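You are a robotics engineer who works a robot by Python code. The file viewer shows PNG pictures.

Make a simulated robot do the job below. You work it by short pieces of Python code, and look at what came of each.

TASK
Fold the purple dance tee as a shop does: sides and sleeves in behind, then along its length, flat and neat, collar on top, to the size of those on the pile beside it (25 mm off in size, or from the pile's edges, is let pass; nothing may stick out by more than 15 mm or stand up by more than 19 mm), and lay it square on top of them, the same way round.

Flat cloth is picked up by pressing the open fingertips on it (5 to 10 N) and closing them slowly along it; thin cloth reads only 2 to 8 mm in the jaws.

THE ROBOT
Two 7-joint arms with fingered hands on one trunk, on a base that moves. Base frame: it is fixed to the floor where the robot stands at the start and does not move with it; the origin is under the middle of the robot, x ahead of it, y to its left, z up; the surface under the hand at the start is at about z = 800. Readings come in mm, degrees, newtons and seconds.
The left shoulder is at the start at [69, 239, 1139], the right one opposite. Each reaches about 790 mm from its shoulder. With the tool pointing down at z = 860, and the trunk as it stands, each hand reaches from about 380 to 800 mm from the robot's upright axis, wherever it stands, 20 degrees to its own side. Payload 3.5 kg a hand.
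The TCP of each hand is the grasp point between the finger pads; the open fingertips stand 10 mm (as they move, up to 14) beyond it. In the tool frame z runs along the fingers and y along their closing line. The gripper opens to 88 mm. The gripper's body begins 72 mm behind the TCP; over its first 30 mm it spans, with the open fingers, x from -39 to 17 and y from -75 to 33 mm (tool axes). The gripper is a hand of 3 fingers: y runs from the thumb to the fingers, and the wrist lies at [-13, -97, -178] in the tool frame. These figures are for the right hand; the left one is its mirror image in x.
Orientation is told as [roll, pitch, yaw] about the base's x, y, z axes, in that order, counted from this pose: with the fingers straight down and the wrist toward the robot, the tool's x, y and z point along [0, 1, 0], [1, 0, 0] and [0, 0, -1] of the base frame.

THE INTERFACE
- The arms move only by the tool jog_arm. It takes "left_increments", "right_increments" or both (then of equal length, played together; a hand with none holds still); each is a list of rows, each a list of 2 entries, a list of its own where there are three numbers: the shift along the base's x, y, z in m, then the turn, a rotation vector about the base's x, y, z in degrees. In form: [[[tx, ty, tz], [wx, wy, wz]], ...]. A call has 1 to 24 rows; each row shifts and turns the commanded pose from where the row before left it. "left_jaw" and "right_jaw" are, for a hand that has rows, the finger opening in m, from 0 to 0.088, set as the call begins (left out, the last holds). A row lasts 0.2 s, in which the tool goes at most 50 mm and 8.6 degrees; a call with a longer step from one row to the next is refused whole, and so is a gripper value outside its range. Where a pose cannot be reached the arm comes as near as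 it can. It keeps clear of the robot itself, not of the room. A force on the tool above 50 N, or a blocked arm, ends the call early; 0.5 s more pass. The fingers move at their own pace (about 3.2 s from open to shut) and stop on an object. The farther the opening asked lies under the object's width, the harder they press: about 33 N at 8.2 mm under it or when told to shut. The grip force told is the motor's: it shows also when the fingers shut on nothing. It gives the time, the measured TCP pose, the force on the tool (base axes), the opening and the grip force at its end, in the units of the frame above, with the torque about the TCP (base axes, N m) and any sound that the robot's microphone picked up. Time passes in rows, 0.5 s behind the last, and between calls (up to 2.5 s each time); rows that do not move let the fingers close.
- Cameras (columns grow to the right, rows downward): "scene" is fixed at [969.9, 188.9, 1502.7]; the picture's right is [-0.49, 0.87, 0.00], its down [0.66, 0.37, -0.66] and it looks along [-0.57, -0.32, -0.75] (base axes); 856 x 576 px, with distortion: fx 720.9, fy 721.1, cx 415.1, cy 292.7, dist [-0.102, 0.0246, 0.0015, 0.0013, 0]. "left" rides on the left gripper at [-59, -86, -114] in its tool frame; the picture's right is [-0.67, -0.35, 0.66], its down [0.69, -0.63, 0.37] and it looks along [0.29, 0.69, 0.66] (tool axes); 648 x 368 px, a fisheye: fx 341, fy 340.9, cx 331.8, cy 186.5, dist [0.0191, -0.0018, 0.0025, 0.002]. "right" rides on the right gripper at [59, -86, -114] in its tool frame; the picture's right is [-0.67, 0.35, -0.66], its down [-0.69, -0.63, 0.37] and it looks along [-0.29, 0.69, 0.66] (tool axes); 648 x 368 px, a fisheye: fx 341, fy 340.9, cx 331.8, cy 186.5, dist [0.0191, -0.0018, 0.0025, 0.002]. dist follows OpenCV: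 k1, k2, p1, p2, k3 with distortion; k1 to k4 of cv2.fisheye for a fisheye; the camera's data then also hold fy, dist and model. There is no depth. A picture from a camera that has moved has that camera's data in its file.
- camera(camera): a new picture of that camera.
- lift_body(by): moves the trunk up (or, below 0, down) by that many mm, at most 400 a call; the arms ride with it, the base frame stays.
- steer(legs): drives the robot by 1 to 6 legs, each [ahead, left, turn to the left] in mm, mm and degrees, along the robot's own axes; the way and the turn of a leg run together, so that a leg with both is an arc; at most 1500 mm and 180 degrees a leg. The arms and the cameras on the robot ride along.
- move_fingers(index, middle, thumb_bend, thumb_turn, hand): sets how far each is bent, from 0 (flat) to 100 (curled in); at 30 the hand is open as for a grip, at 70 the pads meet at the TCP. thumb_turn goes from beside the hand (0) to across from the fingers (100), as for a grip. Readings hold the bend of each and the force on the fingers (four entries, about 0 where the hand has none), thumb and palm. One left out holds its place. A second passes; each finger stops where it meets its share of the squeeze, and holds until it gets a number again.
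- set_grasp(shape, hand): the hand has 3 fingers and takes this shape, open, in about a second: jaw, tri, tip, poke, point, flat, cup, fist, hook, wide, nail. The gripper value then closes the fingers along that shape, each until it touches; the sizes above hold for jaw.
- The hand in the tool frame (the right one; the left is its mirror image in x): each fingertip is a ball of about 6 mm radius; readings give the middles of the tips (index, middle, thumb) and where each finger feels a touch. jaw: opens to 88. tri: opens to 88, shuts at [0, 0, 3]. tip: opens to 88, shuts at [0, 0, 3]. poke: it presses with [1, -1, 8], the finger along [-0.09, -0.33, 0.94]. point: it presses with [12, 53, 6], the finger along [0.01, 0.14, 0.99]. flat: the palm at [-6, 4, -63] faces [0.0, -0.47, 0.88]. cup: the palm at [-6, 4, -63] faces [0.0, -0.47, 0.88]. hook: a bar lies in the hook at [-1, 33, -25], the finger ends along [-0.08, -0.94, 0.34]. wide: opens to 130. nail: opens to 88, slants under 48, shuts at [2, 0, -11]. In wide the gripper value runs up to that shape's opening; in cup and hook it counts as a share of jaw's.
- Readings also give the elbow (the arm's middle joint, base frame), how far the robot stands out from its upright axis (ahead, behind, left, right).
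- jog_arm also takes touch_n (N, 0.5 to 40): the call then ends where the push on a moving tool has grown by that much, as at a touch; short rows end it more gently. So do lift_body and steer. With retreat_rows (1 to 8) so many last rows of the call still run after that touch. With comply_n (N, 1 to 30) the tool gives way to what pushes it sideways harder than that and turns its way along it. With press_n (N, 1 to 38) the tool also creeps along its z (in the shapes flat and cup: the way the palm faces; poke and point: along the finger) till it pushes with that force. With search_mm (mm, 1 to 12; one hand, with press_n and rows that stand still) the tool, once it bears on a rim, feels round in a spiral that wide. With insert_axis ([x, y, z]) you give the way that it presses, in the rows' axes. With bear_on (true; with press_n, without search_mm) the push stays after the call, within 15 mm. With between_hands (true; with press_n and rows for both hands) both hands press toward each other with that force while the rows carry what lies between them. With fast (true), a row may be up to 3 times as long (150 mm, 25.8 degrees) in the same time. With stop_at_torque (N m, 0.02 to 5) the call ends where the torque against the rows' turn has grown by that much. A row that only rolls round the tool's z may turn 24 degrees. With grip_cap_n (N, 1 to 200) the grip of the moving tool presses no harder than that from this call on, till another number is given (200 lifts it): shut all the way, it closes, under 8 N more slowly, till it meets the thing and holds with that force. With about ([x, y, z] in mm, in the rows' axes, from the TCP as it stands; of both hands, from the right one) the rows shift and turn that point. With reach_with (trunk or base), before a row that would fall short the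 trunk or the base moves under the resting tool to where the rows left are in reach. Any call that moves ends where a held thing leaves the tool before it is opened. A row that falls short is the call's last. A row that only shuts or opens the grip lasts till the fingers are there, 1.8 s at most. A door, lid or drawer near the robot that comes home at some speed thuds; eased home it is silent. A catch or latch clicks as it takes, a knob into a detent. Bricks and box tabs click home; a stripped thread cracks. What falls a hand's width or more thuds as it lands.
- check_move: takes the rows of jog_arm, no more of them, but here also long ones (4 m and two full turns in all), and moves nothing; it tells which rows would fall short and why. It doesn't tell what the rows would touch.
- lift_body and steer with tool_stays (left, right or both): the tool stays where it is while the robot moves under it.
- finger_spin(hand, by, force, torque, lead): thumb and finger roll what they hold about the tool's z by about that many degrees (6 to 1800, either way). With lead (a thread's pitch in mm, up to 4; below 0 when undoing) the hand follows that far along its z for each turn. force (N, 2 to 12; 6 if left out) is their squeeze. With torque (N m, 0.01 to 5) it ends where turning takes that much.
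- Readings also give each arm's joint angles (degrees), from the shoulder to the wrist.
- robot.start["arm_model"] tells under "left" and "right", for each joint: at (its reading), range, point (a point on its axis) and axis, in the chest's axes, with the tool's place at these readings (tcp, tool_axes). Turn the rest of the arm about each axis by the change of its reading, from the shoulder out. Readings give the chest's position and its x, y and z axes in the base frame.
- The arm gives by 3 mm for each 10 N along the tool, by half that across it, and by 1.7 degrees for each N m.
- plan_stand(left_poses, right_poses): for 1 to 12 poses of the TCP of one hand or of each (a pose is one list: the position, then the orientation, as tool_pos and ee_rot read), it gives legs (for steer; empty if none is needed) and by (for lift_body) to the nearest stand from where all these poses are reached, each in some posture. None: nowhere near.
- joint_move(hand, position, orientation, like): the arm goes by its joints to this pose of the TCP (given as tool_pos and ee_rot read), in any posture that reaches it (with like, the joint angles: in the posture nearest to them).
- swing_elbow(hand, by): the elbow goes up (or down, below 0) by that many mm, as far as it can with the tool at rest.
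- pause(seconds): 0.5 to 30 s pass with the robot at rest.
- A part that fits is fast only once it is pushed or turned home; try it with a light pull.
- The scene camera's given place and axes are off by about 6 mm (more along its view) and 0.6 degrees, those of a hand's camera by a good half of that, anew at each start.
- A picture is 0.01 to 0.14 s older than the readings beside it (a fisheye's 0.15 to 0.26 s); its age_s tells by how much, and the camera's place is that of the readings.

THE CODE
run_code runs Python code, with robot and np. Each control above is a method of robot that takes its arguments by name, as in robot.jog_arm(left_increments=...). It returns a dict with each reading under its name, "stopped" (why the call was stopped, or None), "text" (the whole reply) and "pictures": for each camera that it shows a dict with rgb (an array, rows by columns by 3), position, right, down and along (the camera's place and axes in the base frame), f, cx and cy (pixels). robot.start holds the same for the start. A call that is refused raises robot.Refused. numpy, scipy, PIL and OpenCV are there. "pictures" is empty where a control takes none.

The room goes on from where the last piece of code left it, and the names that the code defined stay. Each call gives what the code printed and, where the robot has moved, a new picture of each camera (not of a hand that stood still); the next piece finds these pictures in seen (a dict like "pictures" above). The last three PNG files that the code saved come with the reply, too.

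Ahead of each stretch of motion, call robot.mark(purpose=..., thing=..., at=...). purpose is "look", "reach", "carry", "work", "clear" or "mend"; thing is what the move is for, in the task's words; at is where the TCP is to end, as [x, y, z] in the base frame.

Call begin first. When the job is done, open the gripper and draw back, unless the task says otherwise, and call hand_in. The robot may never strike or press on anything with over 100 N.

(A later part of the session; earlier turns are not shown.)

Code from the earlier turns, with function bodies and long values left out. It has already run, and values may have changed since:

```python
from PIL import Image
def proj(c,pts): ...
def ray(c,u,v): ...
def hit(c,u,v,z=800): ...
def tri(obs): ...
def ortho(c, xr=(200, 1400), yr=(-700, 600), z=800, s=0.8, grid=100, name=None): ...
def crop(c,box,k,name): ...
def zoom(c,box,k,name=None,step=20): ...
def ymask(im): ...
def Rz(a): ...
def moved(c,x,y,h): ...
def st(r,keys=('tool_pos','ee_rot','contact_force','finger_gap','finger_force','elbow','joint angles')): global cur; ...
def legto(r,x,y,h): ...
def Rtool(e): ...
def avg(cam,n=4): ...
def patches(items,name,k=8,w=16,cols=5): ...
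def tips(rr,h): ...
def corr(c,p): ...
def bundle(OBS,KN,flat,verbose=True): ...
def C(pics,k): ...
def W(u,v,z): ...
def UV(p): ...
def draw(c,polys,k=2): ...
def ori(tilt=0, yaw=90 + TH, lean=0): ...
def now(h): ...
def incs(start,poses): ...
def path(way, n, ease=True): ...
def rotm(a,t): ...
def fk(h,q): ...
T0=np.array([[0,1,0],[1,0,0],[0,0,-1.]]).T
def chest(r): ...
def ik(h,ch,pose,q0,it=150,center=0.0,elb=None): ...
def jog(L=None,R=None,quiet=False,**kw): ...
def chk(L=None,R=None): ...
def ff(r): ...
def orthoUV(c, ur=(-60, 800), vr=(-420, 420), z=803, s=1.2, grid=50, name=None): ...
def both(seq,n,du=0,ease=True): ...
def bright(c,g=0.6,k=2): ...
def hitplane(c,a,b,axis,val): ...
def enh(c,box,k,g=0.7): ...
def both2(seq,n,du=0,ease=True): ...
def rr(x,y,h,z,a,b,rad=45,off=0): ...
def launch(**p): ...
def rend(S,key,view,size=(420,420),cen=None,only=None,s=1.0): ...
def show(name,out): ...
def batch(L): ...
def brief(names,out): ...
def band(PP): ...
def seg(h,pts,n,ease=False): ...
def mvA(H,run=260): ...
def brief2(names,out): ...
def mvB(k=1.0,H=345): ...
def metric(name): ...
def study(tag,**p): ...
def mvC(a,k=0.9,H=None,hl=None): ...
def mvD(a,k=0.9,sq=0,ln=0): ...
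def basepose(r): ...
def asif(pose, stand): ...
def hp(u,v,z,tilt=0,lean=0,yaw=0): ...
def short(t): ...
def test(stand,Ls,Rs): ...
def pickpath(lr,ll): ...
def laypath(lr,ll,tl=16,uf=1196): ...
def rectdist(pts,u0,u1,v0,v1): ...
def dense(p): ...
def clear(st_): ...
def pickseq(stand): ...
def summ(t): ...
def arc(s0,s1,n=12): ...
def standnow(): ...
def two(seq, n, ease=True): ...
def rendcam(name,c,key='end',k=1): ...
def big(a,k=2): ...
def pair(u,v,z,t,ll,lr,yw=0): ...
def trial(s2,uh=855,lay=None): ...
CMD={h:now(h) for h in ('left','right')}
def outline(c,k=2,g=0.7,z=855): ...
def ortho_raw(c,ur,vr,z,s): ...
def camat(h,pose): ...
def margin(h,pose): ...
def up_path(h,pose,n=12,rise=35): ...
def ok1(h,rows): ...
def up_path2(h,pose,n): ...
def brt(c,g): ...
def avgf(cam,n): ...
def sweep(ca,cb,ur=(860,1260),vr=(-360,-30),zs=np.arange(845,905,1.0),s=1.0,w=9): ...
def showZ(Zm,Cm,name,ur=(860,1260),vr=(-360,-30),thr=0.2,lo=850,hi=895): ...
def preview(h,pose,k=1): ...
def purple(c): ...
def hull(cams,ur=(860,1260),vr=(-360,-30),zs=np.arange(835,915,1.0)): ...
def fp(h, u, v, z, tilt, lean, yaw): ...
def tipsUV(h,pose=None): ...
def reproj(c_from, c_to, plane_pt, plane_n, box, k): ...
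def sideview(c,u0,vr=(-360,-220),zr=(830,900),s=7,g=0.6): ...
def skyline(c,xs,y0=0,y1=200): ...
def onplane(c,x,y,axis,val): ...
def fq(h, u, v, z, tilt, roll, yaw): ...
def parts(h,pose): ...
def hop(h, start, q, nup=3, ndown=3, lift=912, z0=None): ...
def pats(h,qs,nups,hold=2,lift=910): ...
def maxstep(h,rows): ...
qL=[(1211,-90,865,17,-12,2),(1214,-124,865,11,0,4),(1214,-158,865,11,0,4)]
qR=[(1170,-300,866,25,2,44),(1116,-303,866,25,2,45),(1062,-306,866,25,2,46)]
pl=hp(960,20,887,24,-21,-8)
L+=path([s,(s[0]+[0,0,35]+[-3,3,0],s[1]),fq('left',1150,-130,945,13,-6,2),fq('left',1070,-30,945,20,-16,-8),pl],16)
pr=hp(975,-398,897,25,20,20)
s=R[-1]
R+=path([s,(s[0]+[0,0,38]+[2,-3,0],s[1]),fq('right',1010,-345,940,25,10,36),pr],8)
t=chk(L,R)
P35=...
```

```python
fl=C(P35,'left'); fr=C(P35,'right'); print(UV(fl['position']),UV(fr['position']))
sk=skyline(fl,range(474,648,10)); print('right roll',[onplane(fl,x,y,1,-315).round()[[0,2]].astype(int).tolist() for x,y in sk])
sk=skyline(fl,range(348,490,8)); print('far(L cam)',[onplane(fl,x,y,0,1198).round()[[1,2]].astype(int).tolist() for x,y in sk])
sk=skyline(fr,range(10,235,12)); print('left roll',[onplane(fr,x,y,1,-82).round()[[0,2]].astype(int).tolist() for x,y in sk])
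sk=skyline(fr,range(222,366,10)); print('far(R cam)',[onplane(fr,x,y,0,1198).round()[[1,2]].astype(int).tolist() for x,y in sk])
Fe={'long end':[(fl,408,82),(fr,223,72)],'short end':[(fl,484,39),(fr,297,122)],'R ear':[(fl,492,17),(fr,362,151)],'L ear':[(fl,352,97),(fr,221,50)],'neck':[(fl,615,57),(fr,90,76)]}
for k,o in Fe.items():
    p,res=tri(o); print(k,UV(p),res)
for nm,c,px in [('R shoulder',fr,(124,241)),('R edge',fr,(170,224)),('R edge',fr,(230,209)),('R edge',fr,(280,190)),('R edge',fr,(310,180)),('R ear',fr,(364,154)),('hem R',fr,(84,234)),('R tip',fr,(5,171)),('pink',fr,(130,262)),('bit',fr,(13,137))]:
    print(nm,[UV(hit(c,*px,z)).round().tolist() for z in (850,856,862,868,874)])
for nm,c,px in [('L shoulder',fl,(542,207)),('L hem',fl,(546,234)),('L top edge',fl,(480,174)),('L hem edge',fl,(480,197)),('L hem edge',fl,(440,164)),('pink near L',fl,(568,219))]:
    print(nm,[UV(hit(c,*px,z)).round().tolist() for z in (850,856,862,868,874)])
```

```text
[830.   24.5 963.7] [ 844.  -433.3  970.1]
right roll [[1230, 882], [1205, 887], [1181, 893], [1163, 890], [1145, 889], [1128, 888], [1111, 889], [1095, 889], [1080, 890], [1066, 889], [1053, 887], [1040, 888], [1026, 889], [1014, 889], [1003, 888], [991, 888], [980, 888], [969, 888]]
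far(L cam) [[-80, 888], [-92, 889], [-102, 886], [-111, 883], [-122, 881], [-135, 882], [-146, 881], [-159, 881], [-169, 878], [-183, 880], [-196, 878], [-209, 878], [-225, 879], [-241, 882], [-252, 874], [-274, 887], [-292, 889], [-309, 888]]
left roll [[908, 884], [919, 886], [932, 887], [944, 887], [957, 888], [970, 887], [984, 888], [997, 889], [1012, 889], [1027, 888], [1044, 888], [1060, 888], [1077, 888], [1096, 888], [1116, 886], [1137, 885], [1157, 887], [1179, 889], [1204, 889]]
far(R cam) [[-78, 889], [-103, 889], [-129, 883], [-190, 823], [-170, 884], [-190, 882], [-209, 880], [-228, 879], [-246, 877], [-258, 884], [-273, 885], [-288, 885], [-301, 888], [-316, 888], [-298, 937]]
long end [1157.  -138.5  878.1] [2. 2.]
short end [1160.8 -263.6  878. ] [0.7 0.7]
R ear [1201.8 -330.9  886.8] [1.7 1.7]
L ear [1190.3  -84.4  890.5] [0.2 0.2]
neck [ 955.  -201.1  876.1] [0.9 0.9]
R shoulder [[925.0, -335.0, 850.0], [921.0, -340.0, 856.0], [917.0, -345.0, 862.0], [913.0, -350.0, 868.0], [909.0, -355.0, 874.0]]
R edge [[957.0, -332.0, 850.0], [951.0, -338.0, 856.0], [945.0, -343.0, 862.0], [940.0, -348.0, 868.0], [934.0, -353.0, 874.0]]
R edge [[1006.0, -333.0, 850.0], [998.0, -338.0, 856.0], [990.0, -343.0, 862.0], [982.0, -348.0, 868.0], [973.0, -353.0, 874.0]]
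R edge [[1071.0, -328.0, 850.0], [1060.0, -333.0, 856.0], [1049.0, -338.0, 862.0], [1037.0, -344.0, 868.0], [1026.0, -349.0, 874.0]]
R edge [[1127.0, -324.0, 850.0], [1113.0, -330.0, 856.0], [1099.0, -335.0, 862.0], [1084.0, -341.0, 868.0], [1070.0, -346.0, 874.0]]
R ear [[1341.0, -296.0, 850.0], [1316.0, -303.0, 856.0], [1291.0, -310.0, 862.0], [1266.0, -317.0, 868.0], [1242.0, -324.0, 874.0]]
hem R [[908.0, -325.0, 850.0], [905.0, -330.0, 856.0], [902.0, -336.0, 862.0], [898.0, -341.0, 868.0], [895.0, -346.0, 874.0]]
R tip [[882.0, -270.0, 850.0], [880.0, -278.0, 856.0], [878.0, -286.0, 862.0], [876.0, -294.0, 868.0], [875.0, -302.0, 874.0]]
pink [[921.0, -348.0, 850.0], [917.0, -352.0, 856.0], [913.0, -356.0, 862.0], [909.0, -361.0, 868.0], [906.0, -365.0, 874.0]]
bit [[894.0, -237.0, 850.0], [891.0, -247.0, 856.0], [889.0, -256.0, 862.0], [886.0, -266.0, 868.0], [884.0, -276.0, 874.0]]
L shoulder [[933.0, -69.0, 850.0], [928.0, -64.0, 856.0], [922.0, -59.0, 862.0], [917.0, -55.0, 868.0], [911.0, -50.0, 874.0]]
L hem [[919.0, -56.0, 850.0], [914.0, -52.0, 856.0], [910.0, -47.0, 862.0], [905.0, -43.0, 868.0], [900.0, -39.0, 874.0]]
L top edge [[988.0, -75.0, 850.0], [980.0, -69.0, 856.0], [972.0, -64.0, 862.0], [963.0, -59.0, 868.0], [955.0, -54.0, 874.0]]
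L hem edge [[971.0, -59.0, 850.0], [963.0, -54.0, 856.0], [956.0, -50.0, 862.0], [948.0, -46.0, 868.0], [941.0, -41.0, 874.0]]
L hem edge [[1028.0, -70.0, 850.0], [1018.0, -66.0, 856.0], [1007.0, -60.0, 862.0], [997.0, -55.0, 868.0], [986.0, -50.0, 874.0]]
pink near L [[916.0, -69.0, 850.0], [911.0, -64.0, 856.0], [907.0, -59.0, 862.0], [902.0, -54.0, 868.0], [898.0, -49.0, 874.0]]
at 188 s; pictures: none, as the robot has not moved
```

```python
def crest(cA,ptsA,cB,ptsB,us):
    out=[]
    for u in us:
        best=None
        for v in np.arange(-340,-60,1.):
            A=np.array([onplane(cA,x,y,1,v) for x,y in ptsA]); B=np.array([onplane(cB,x,y,1,v) for x,y in ptsB])
            A=A[np.argsort(A[:,0])]; B=B[np.argsort(B[:,0])]
            if not(A[0,0]-15<u<A[-1,0]+15 and B[0,0]-15<u<B[-1,0]+15): continue
            za=np.interp(u,A[:,0],A[:,2]); zb=np.interp(u,B[:,0],B[:,2])
            if best is None or abs(za-zb)<best[0]: best=(abs(za-zb),u,v,(za+zb)/2)
        if best and best[0]<1: out.append(np.round(best[1:]).astype(int).tolist())
    return out
print('A',crest(fl,[(440,108),(480,98),(520,94),(550,96),(580,102)],fr,[(60,39),(90,39),(125,40),(145,50)],range(950,1060,20)))
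print('B',crest(fl,[(460,66),(480,58),(510,55),(545,51),(600,56),(640,60)],fr,[(70,57),(100,55),(130,58),(160,65),(200,73),(245,88)],range(960,1140,20)))
print('Lroll',crest(fl,[(380,108),(400,110),(430,117),(470,122),(510,131),(550,143)],fr,skyline(fr,range(10,225,12)),range(930,1160,30)))
print('Rroll',crest(fl,skyline(fl,range(495,648,10)),fr,[(100,158),(140,153),(190,166),(230,170),(280,163),(320,152)],range(960,1160,30)))
for v in (-210,-225,-240): print('C',v,[onplane(fl,x,y,1,v).round()[[0,2]].astype(int).tolist() for x,y in [(492,38),(520,32),(545,30),(580,25),(620,23)]])
```

```text
A [[950, -126, 879], [970, -124, 881], [990, -119, 882], [1010, -112, 882], [1030, -102, 881], [1050, -103, 876]]
B [[960, -179, 885], [980, -179, 887], [1000, -181, 888], [1020, -182, 886], [1040, -182, 885], [1060, -181, 885], [1080, -181, 884], [1100, -177, 881], [1120, -177, 879]]
Lroll [[930, -76, 885], [960, -77, 886], [990, -76, 887], [1020, -74, 887], [1050, -76, 887], [1080, -77, 887], [1110, -78, 886]]
Rroll [[960, -328, 885], [990, -334, 884], [1020, -334, 884], [1050, -332, 884], [1080, -330, 885], [1110, -328, 886]]
C -210 [[1087, 893], [1048, 896], [1019, 896], [983, 897], [949, 897]]
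C -225 [[1103, 889], [1062, 892], [1031, 891], [993, 893], [956, 893]]
C -240 [[1120, 884], [1076, 887], [1044, 887], [1003, 889], [964, 889]]
at 188 s; pictures: none, as the robot has not moved
```

```python
robot.mark(purpose='reach',thing='purple dance tee: left edge at the shoulder',at=[float(x) for x in W(958,-25,857)])
r=robot.set_grasp(shape='jaw',hand='left'); st(r); ff(r)
pa=hp(958,-22,857,2,-3,5); pb=hp(958,-55,857,0,-2,5)
L=path([CMD['left'],hp(958,0,868,12,-12,-1),pa],9)
def tips_at(h,pose,tt): return [UV(pose[0]+pose[1].as_matrix()@T0@np.array(t_)).round(1).tolist() for t_ in tt]
print(tips_at('left',pb,[(-4.6,32,2.6),(9.3,32,2.7),(0.4,-32,2.6)]),UV(camat('left',pb)['position']))
t=chk(L+[pb])
if 'every row' in t:
    r=jog(L,None,left_jaw=0.052); ff(r); print(tipsUV('left'))
```

```text
t 189.3 stopped None base [849.4, -601.5, 22.5] chest [861.7, -598.9, 1142.4]
  left {'tool_pos': [1276.8, -5.1, 885.8], 'ee_rot': [-21.0, -23.7, -10.4], 'contact_force': [0.5, -0.8, -1.7], 'finger_gap': 82.1, 'finger_force': 0.1, 'elbow': [952.0, -123.0, 1005.0], 'joint angles': [51.1, 41.1, 14.8, 38.7, 113.3, -95.3, -30.6]}
  right {'tool_pos': [1273.3, -423.1, 896.3], 'ee_rot': [19.9, -25.2, 17.6], 'contact_force': [-1.5, 0.3, -1.3], 'finger_gap': 0.0, 'finger_force': 0.0, 'elbow': [1271.0, -799.0, 1001.0], 'joint angles': [61.9, 35.3, -74.7, 124.6, 28.3, -106.5, 138.8]}
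    left finger forces [0.0, 0.1, 0.0, 0.0, 0.0, 0.1] tips [[-5.1, 51.2, 1.9], [9.2, 53.3, 2.8], [-8.1, -43.6, 3.6]] uvz [960.4, 19.4, 885.8]
    right finger forces [0.0, 0.0, 0.0, 0.1, 0.0, 0.1] tips [[10.0, 81.5, -20.7], [-8.6, 88.5, -17.0], [33.8, 46.8, -39.0]] uvz [975.1, -398.3, 896.3]
[[990.3, -56.9, 854.6], [989.1, -43.0, 854.0], [926.1, -57.5, 854.4]] [ 875.8 -115.   969.5]
every row is in reach
left fingertips at the last pose, as now bent (base frame): [[1322.0, -83.0, 854.0], [1323.0, -69.0, 852.0], [1226.0, -88.0, 853.0]]
t 191.6 stopped None base [849.4, -601.5, 22.5] chest [861.7, -599.2, 1142.4]
  left {'tool_pos': [1273.3, -46.3, 855.9], 'ee_rot': [-2.9, -2.1, 2.7], 'contact_force': [-1.1, 1.5, -0.8], 'finger_gap': 51.8, 'finger_force': 0.1, 'elbow': [907.0, -131.0, 962.0], 'joint angles': [38.8, 41.8, -2.4, 78.0, 77.8, -83.8, 10.4]}
  right {'tool_pos': [1273.4, -423.3, 896.3], 'ee_rot': [19.9, -25.2, 17.6], 'contact_force': [-1.6, 0.2, -1.4], 'finger_gap': 0.0, 'finger_force': 0.0, 'elbow': [1271.0, -799.0, 1001.0], 'joint angles': [61.9, 35.3, -74.7, 124.6, 28.3, -106.5, 138.8]}
    left uvz [958.7, -21.9, 855.9] cmd [958.0, -22.0, 857.0]
    right uvz [975.2, -398.5, 896.3] cmd [975.0, -398.0, 897.0]
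    left finger forces [0.1, 0.0, 0.0, 0.0, 0.1, 0.0] tips [[-5.3, 32.0, 2.7], [9.0, 32.3, 2.7], [0.2, -32.3, 3.1]] uvz [958.7, -21.9, 855.9]
    right finger forces [0.0, 0.0, 0.0, 0.0, 0.0, 0.0] tips [[10.0, 81.5, -20.7], [-8.6, 88.5, -17.0], [33.8, 46.8, -39.0]] uvz [975.2, -398.5, 896.3]
[[991.1, -24.4, 854.6], [990.1, -10.2, 853.9], [926.6, -24.8, 851.6]]
at 192 s; pictures: scene, left
```

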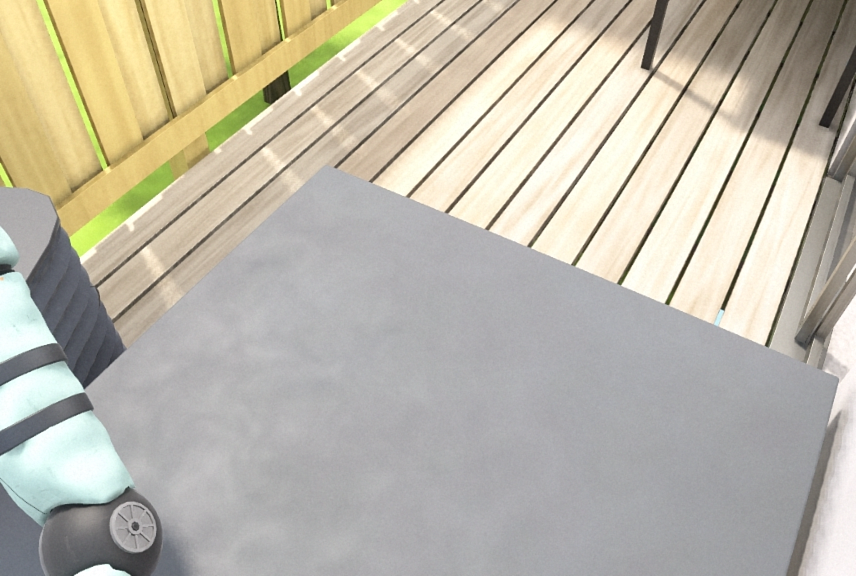

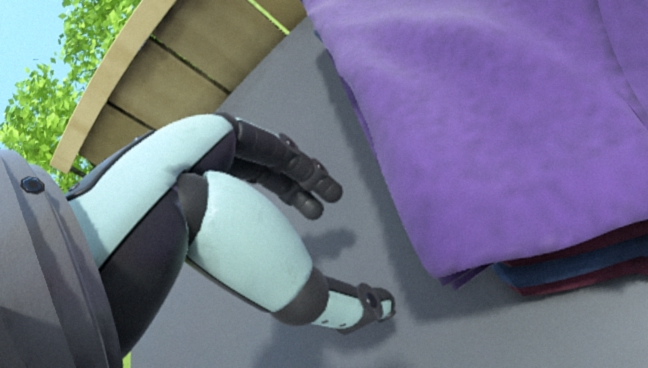

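```python
P36={'left':avg('left',3)}
L=[hp(958,v,z,0.5,-1.5,5) for v,z in [(-30,856),(-38,855.5),(-44,855),(-49,855),(-53,855),(-55.5,855),(-56,855)]]
robot.mark(purpose='work',thing='purple dance tee: nudge the left edge square',at=[float(x) for x in L[-1][0]])
r=jog(L,None); ff(r); print(tipsUV('left'))
P37={'left':avg('left',3),'right':avg('right',4)}
Image.fromarray(np.vstack([enh(P_['left'],(240,0,648,368),2,0.6) for P_ in (P36,P37)])).save('l0.png')
Image.fromarray(np.vstack([enh(P_['right'],(0,0,380,260),3,0.8) for P_ in (P35,P37)])).save('r0.png')
```

```text
t 193.1 stopped None base [849.4, -601.5, 22.5] chest [861.6, -599.1, 1142.4]
  left {'tool_pos': [1271.6, -80.7, 853.6], 'ee_rot': [-1.6, -0.3, 2.7], 'contact_force': [-0.6, 2.4, 0.3], 'finger_gap': 51.8, 'finger_force': 0.1, 'elbow': [903.0, -136.0, 954.0], 'joint angles': [37.3, 41.0, -5.6, 85.3, 74.7, -86.7, 18.6]}
  right {'tool_pos': [1273.4, -423.2, 896.3], 'ee_rot': [19.9, -25.2, 17.6], 'contact_force': [-1.6, 0.3, -1.2], 'finger_gap': 0.0, 'finger_force': 0.0, 'elbow': [1271.0, -799.0, 1001.0], 'joint angles': [61.9, 35.3, -74.7, 124.6, 28.3, -106.5, 138.8]}
    left uvz [958.5, -56.3, 853.6] cmd [958.0, -56.0, 855.0]
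    right uvz [975.2, -398.4, 896.3] cmd [975.0, -398.0, 897.0]
    left finger forces [0.0, 0.0, 0.0, 0.0, 0.0, 0.1] tips [[-5.3, 32.0, 2.7], [9.0, 32.3, 2.7], [0.2, -32.3, 3.1]] uvz [958.5, -56.3, 853.6]
    right finger forces [0.0, 0.1, 0.0, 0.0, 0.0, 0.0] tips [[10.0, 81.5, -20.7], [-8.6, 88.5, -17.0], [33.8, 46.8, -39.0]] uvz [975.2, -398.4, 896.3]
[[990.8, -58.8, 851.2], [989.8, -44.5, 850.8], [926.3, -59.2, 850.3]]
at 193 s; pictures: scene, left, l0.png, r0.png
```

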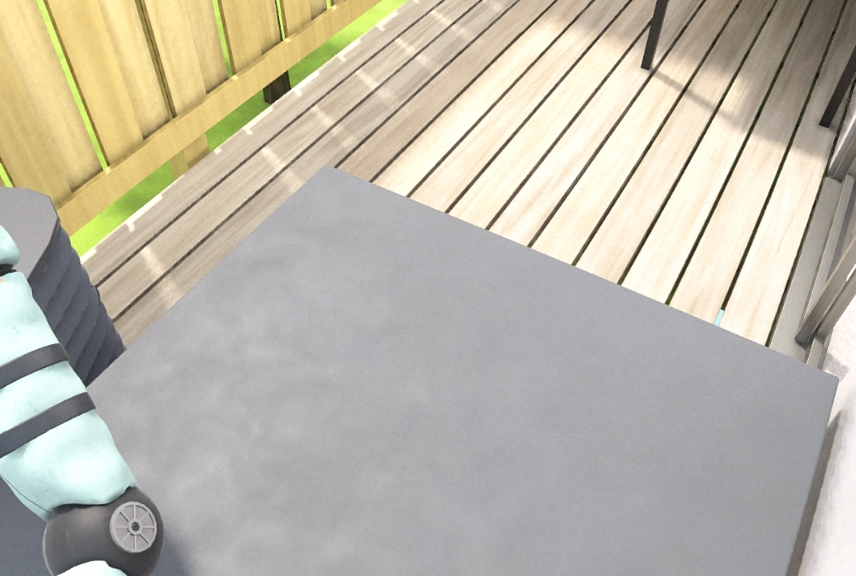

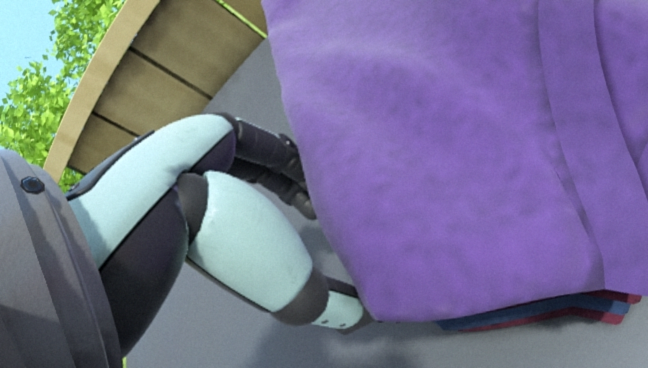

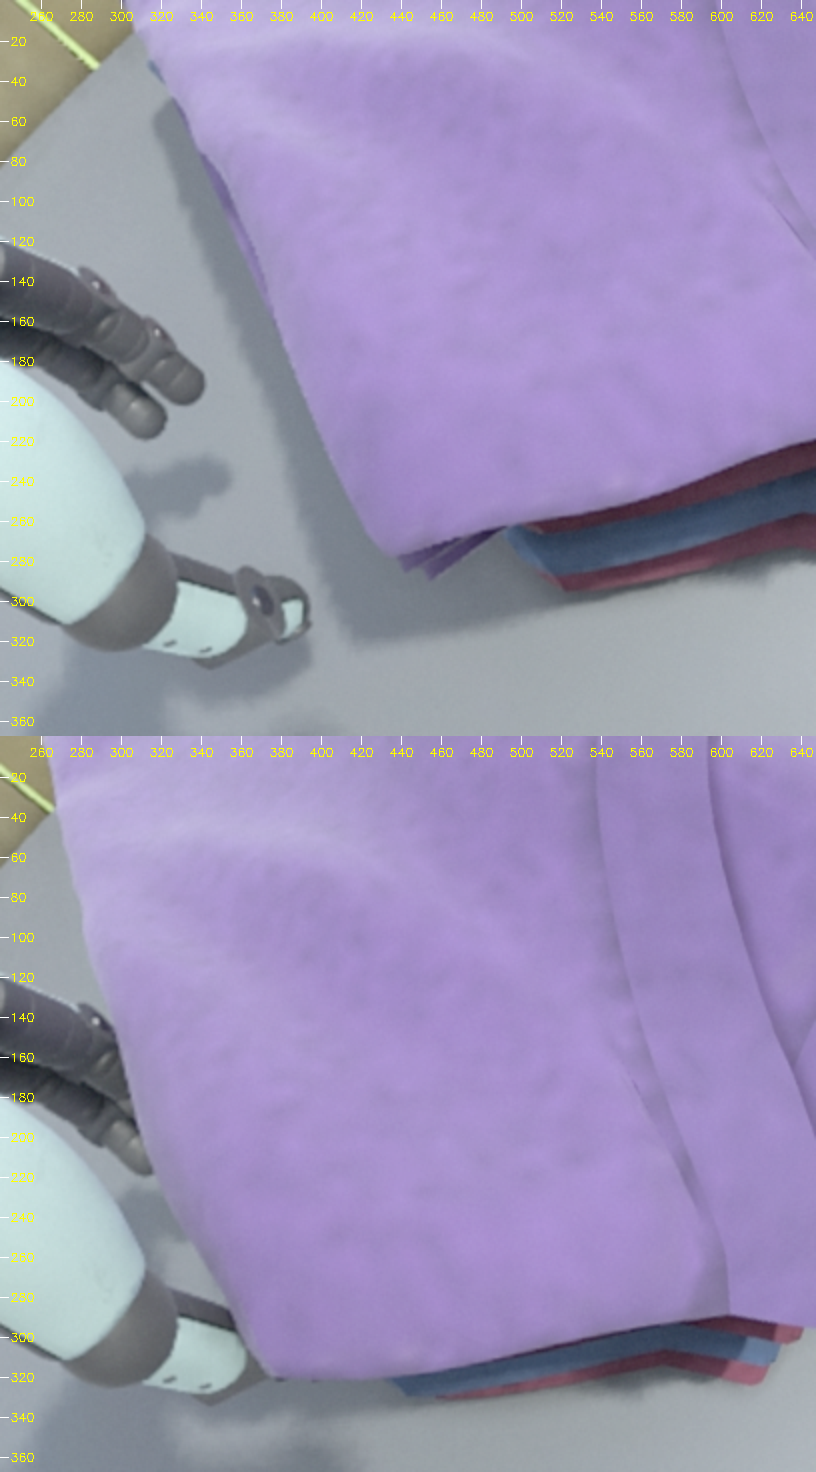

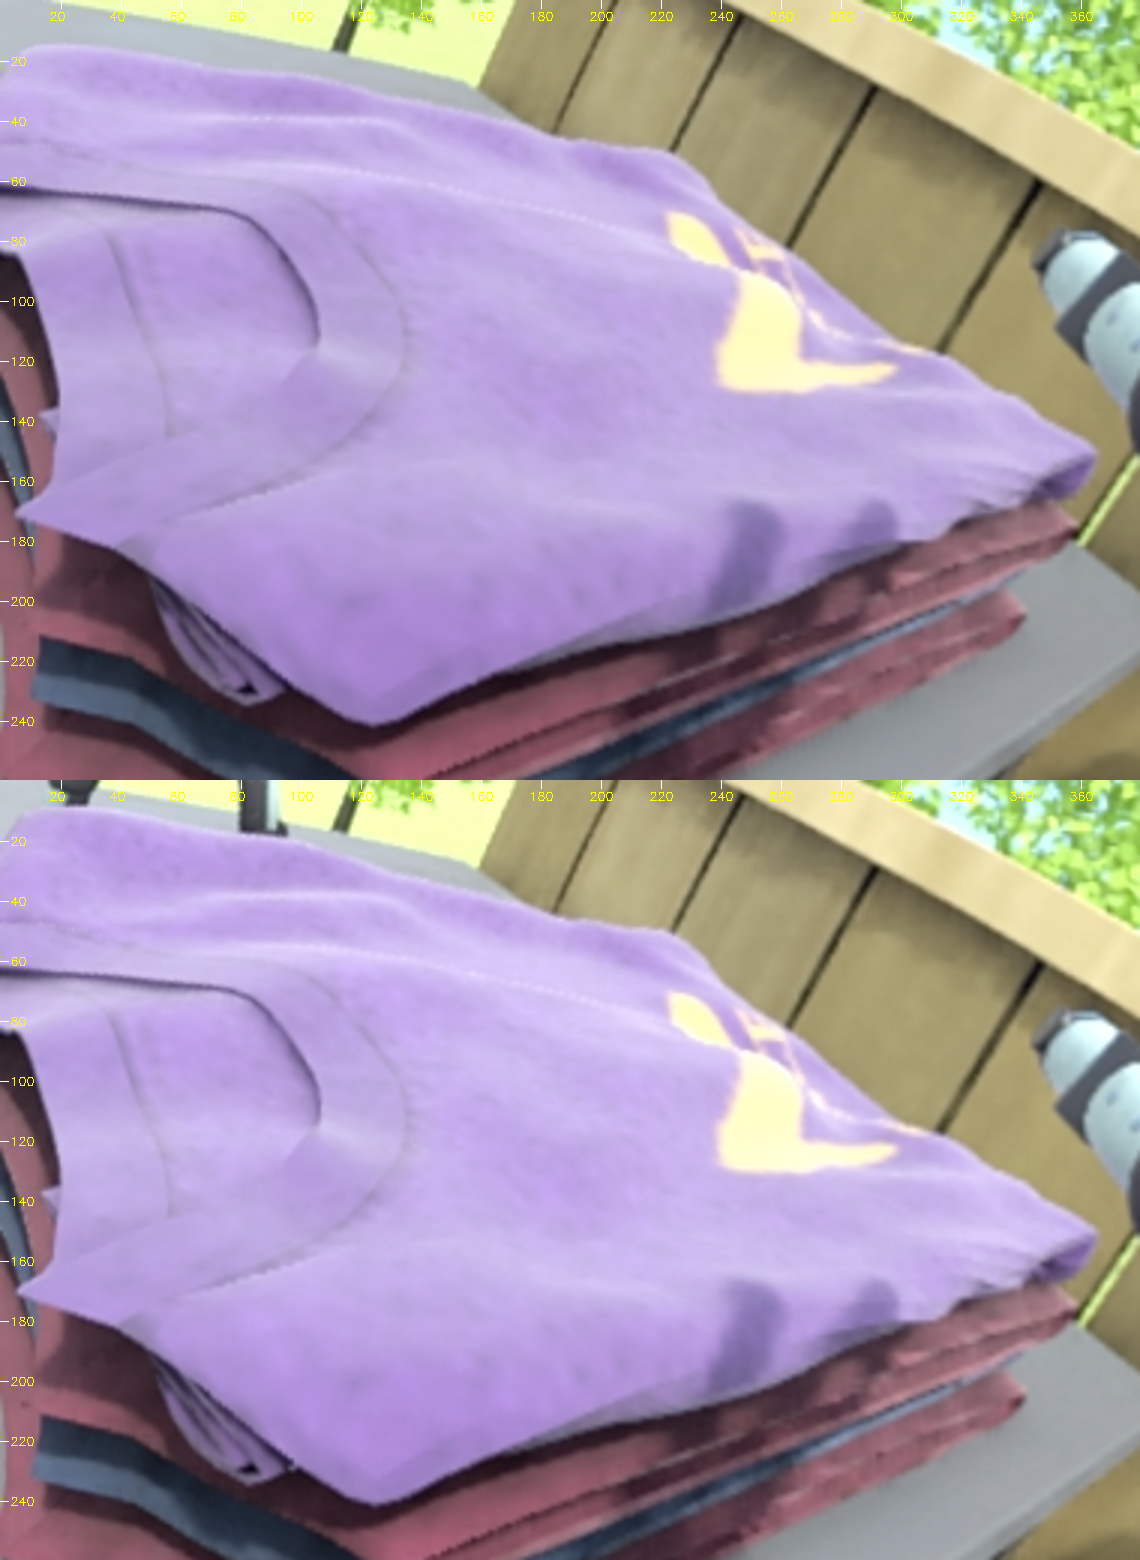

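```python
L=path([CMD['left'],hp(958,-22,857,2,-3,5)],4)
robot.mark(purpose='clear',thing='purple dance tee: left edge',at=[float(x) for x in L[-1][0]])
r=jog(L,None); ff(r)
P38={'left':avg('left',4),'right':avg('right',4)}
ims=[orthoUV(brt(C(P_,'left'),0.6),(880,1100),(-150,-20),866,4,grid=10) for P_ in (P36,P37,P38)]
Image.fromarray(np.vstack(ims)).save('l0.png')
Image.fromarray(np.vstack([enh(P_['right'],(0,0,260,100),5,0.8) for P_ in (P35,P37,P38)])).save('r0.png')
```

```text
t 194.2 stopped None base [849.4, -601.5, 22.5] chest [861.6, -599.0, 1142.4]
  left {'tool_pos': [1272.7, -47.1, 855.5], 'ee_rot': [-2.8, -1.8, 2.5], 'contact_force': [0.2, -1.7, -0.9], 'finger_gap': 51.8, 'finger_force': 0.0, 'elbow': [907.0, -130.0, 964.0], 'joint angles': [38.9, 42.2, -3.1, 78.1, 78.0, -83.7, 10.7]}
  right {'tool_pos': [1273.4, -423.1, 896.3], 'ee_rot': [19.9, -25.2, 17.6], 'contact_force': [-1.6, 0.3, -1.1], 'finger_gap': 0.0, 'finger_force': 0.0, 'elbow': [1271.0, -799.0, 1001.0], 'joint angles': [61.9, 35.3, -74.7, 124.6, 28.3, -106.5, 138.8]}
    left uvz [958.1, -22.7, 855.5] cmd [958.0, -22.0, 857.0]
    right uvz [975.2, -398.3, 896.3] cmd [975.0, -398.0, 897.0]
    left finger forces [0.0, 0.0, 0.0, 0.1, 0.0, 0.1] tips [[-5.3, 32.0, 2.7], [9.0, 32.3, 2.7], [0.2, -32.3, 3.1]] uvz [958.1, -22.7, 855.5]
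    right finger forces [0.1, 0.0, 0.0, 0.1, 0.0, 0.1] tips [[10.0, 81.5, -20.7], [-8.6, 88.5, -17.0], [33.8, 46.8, -39.0]] uvz [975.2, -398.3, 896.3]
at 194 s; pictures: scene, left, l0.png, r0.png
```

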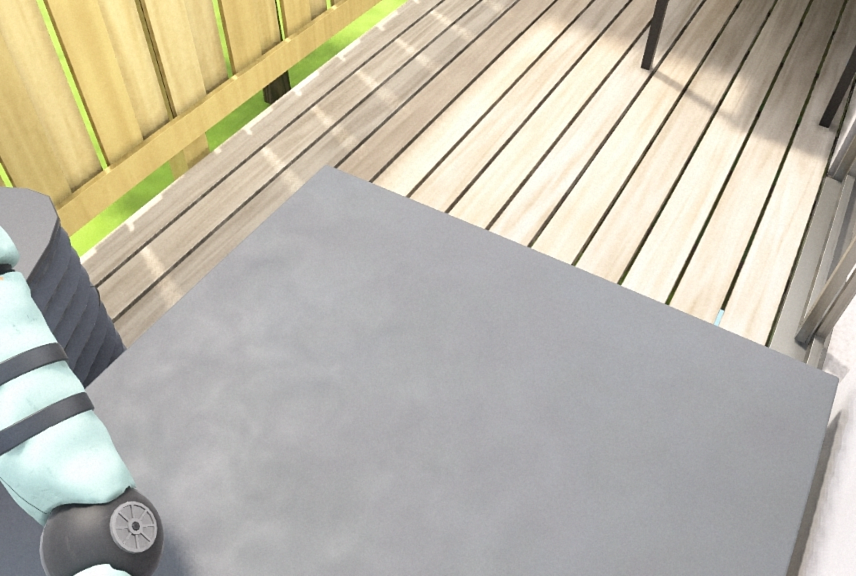

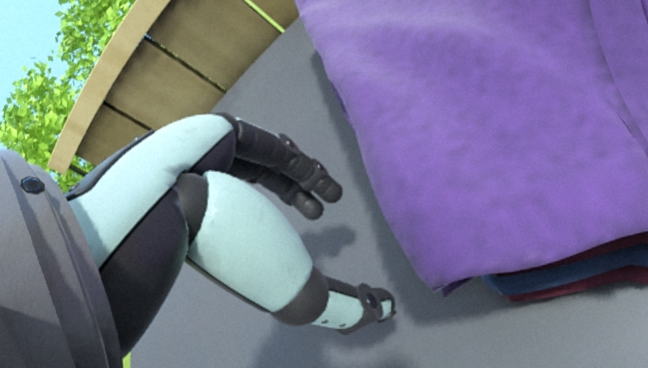

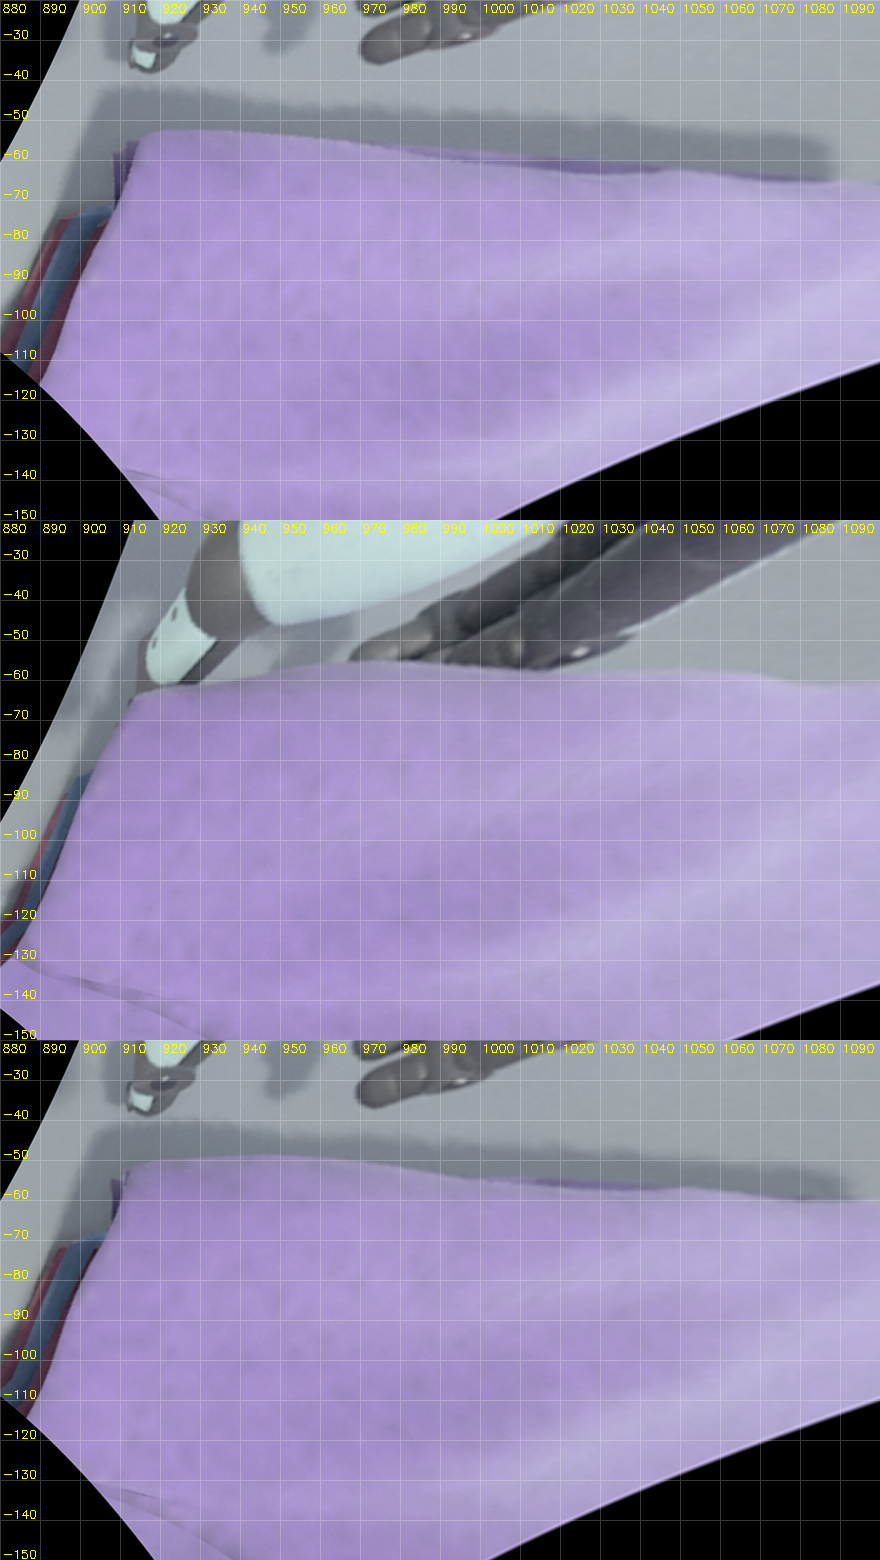

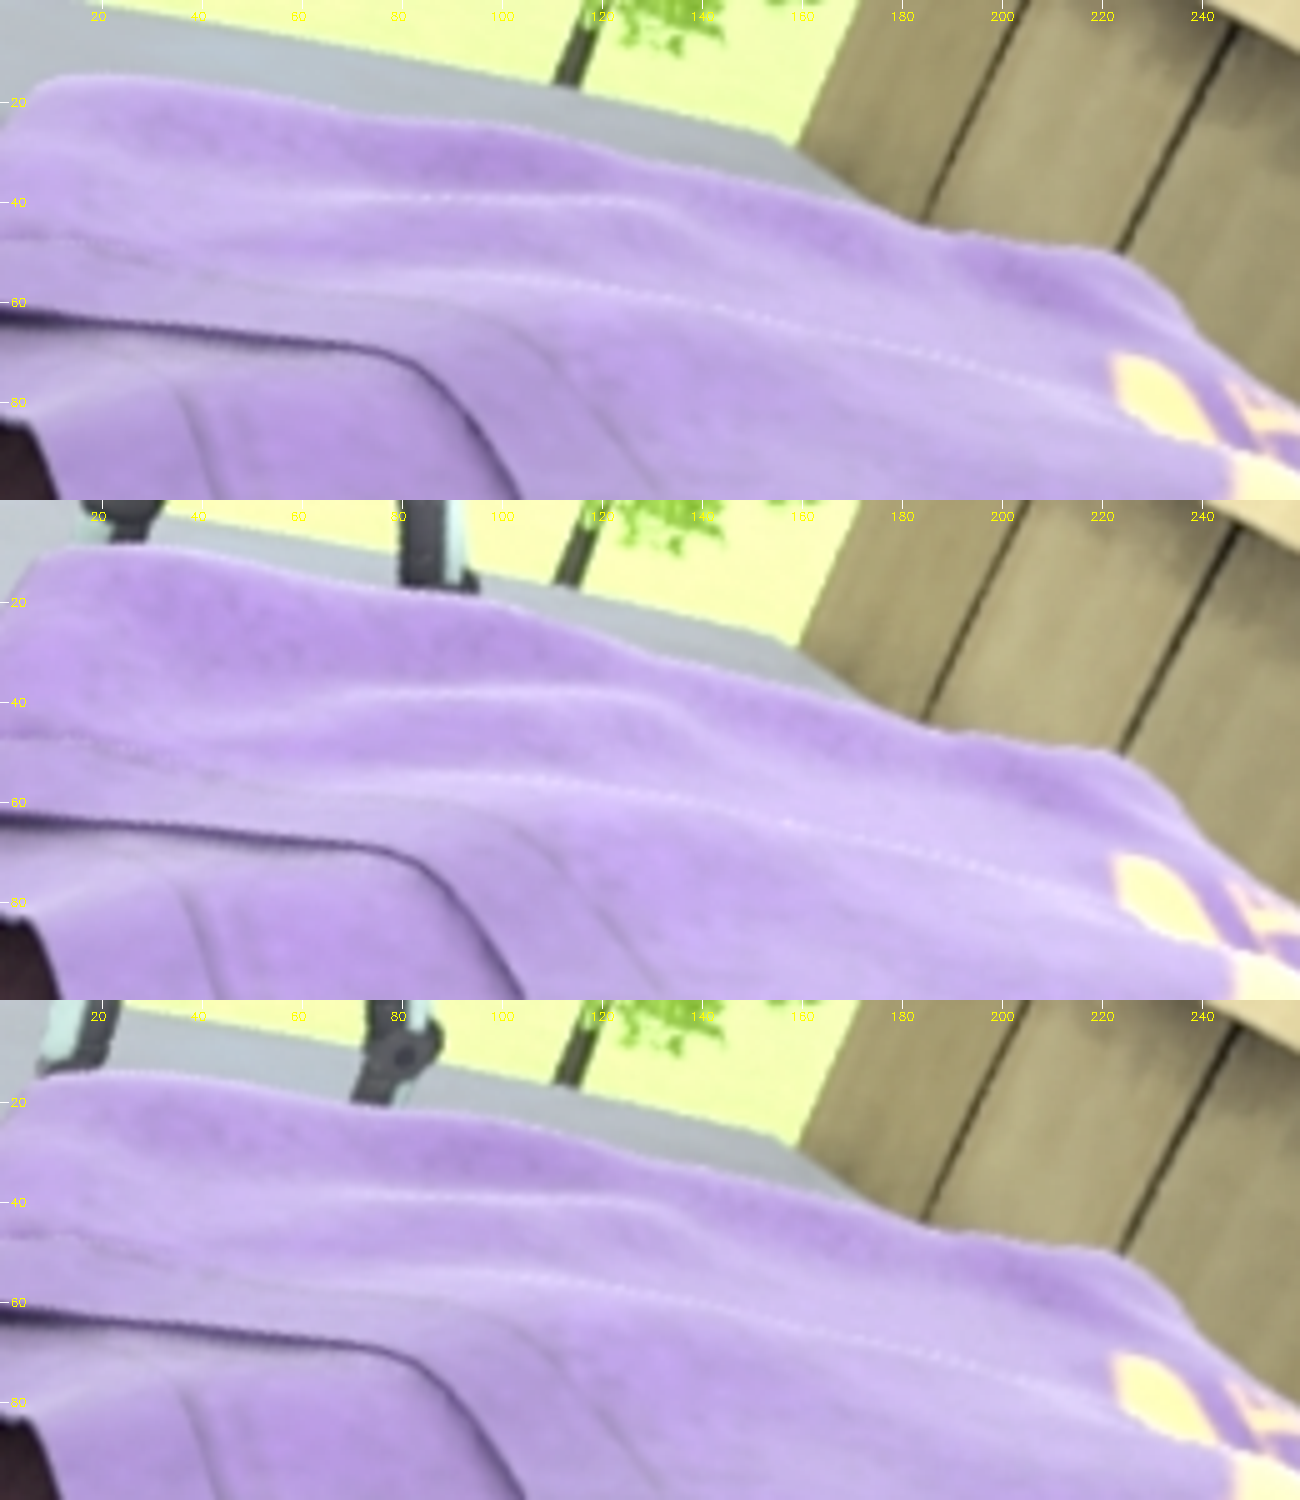

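```python
robot.mark(purpose='reach',thing='purple dance tee: both sides at the shoulders',at=[float(x) for x in W(975,-308,878)])
r=robot.set_grasp(shape='jaw',hand='right'); st(r)
pl=hp(976,-91,900,0,-2,0); pr=hp(976,-308,900,0,8,8)
L=path([CMD['left'],hp(961,-26,890,1.5,-3,4),hp(970,-62,912,0.5,-2.5,1.5),pl],9)
R=path([CMD['right'],hp(975,-385,922,18,17,17),hp(976,-335,922,5,11,11),pr],9)
print([np.round(np.min(tips_at('right',p,[(5,49,2),(-9,50,3),(0,-50,1)]),0)).tolist() for p in R])
t=chk(L+[hp(976,-91,875,0,-2,0),hp(976,-101,875,0,-2,0)],R+[hp(976,-308,875,0,8,8),hp(976,-298,875,0,8,8)])
if 'every row' in t:
    r=jog(L,R,left_jaw=0.088,right_jaw=0.088); ff(r); print(tipsUV('left'),tipsUV('right'))
```

```text
t 195.1 stopped None base [849.4, -601.5, 22.5] chest [861.6, -599.1, 1142.4]
  left {'tool_pos': [1272.7, -47.3, 855.7], 'ee_rot': [-2.7, -1.8, 2.5], 'contact_force': [0.2, -1.8, -0.9], 'finger_gap': 51.8, 'finger_force': 0.1, 'elbow': [907.0, -130.0, 963.0], 'joint angles': [38.9, 42.2, -3.1, 78.3, 77.9, -83.8, 10.8]}
  right {'tool_pos': [1273.3, -423.2, 896.3], 'ee_rot': [19.9, -25.2, 17.6], 'contact_force': [-1.4, 0.4, -1.2], 'finger_gap': 83.9, 'finger_force': 0.1, 'elbow': [1271.0, -799.0, 1001.0], 'joint angles': [61.9, 35.3, -74.7, 124.6, 28.3, -106.5, 138.8]}
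[[932.0, -410.0, 886.0], [931.0, -404.0, 900.0], [929.0, -395.0, 907.0], [928.0, -379.0, 910.0], [928.0, -359.0, 914.0], [927.0, -343.0, 917.0], [927.0, -330.0, 913.0], [927.0, -321.0, 904.0], [926.0, -315.0, 896.0]]
every row is in reach
left fingertips at the last pose, as now bent (base frame): [[1319.0, -133.0, 870.0], [1320.0, -119.0, 870.0], [1256.0, -125.0, 870.0]]
right fingertips at the last pose, as now bent (base frame): [[1329.0, -313.0, 872.0], [1333.0, -327.0, 868.0], [1235.0, -318.0, 871.0]]
t 197.4 stopped None base [849.4, -601.5, 22.5] chest [861.8, -598.8, 1142.4]
  left {'tool_pos': [1288.1, -116.7, 898.9], 'ee_rot': [-2.2, 0.1, -2.5], 'contact_force': [-0.7, -0.5, 0.2], 'finger_gap': 81.4, 'finger_force': 0.0, 'elbow': [926.0, -132.0, 972.0], 'joint angles': [43.0, 41.6, -8.1, 88.5, 81.0, -94.3, 23.8]}
  right {'tool_pos': [1278.6, -333.2, 899.0], 'ee_rot': [7.9, -0.2, 5.5], 'contact_force': [-1.2, 0.0, -1.4], 'finger_gap': 87.8, 'finger_force': 0.0, 'elbow': [1238.0, -656.0, 1012.0], 'joint angles': [71.6, 9.1, -57.2, 89.7, 67.2, -128.3, 139.6]}
    left uvz [976.5, -91.6, 898.9] cmd [976.0, -91.0, 900.0]
    right uvz [976.5, -308.3, 899.0] cmd [976.0, -308.0, 900.0]
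    left finger forces [0.1, 0.1, 0.1, 0.1, 0.0, 0.1] tips [[-5.3, 47.8, 3.2], [9.2, 49.1, 3.7], [0.6, -50.4, 0.8]] uvz [976.5, -91.6, 898.9]
    right finger forces [0.0, 0.0, 0.0, 0.1, 0.1, 0.0] tips [[5.6, 49.9, 2.0], [-8.8, 50.1, 4.7], [-0.5, -50.4, 1.2]] uvz [976.5, -308.3, 899.0]
[[1024.3, -97.0, 895.8], [1025.6, -82.5, 894.8], [926.1, -91.0, 898.2]] [[1025.1, -295.6, 898.0], [1027.2, -309.3, 893.3], [926.6, -315.6, 897.6]]
at 197 s; pictures: scene, right, left
```

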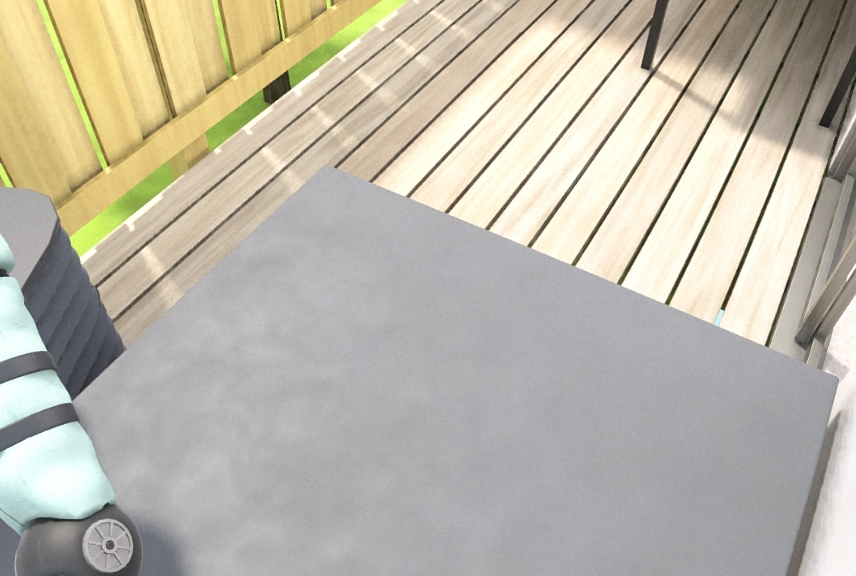

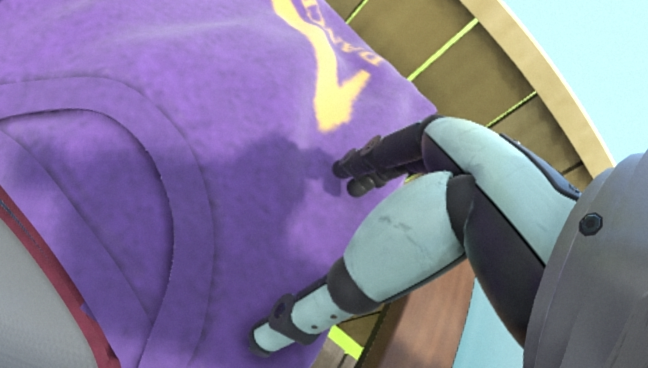

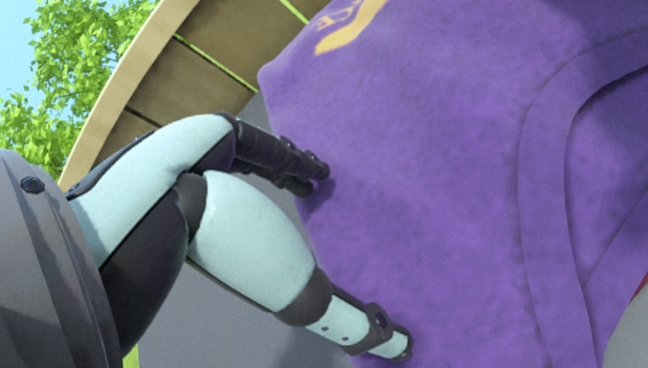

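```python
zs=(894,886,880,876,873.5,872,872,872)
L=[hp(976,-91,z,2,-1,0) for z in zs]; R=[hp(976,-308,z,2,4,8) for z in zs]
L[0]=hp(976,-91,894,1,-1.5,0); R[0]=hp(976,-308,894,1,6,8)
robot.mark(purpose='work',thing='purple dance tee: draw its sides in to size',at=[float(x) for x in L[-1][0]])
r=jog(L,R); ff(r); print(tipsUV('left'),tipsUV('right'))
P39={'left':avg('left',4),'right':avg('right',4)}
```

```text
t 199.6 stopped None base [849.4, -601.5, 22.5] chest [860.4, -599.8, 1142.9]
  left {'tool_pos': [1287.7, -116.8, 874.0], 'ee_rot': [-0.9, -2.0, -2.6], 'contact_force': [-0.8, 1.2, 8.5], 'finger_gap': 80.6, 'finger_force': 0.0, 'elbow': [916.0, -140.0, 957.0], 'joint angles': [39.5, 39.7, -7.9, 88.6, 75.9, -88.2, 19.2]}
  right {'tool_pos': [1278.5, -333.1, 874.4], 'ee_rot': [4.1, -1.9, 5.6], 'contact_force': [-0.2, -0.4, 8.0], 'finger_gap': 87.8, 'finger_force': 0.0, 'elbow': [1232.0, -649.0, 1011.0], 'joint angles': [71.9, 7.4, -61.3, 85.3, 64.8, -126.5, 138.6]}
    left uvz [976.1, -91.7, 874.0] cmd [976.0, -91.0, 872.0]
    right uvz [976.4, -308.2, 874.4] cmd [976.0, -308.0, 872.0]
    left finger forces [0.1, 0.1, 0.1, 0.1, 0.0, 0.0] tips [[-5.3, 47.8, 3.2], [9.5, 50.1, 2.8], [0.6, -50.5, 0.9]] uvz [976.1, -91.7, 874.0]
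    right finger forces [0.0, 0.0, 0.1, 0.1, 0.0, 0.1] tips [[5.6, 49.9, 2.0], [-8.7, 50.8, 2.8], [-0.5, -50.4, 1.2]] uvz [976.4, -308.2, 874.4]
[[1024.0, -97.1, 872.6], [1026.3, -82.3, 872.8], [925.7, -91.0, 871.3]] [[1025.0, -295.5, 874.5], [1027.9, -309.4, 872.7], [926.6, -315.7, 871.5]]
at 200 s; pictures: scene, right, left
```

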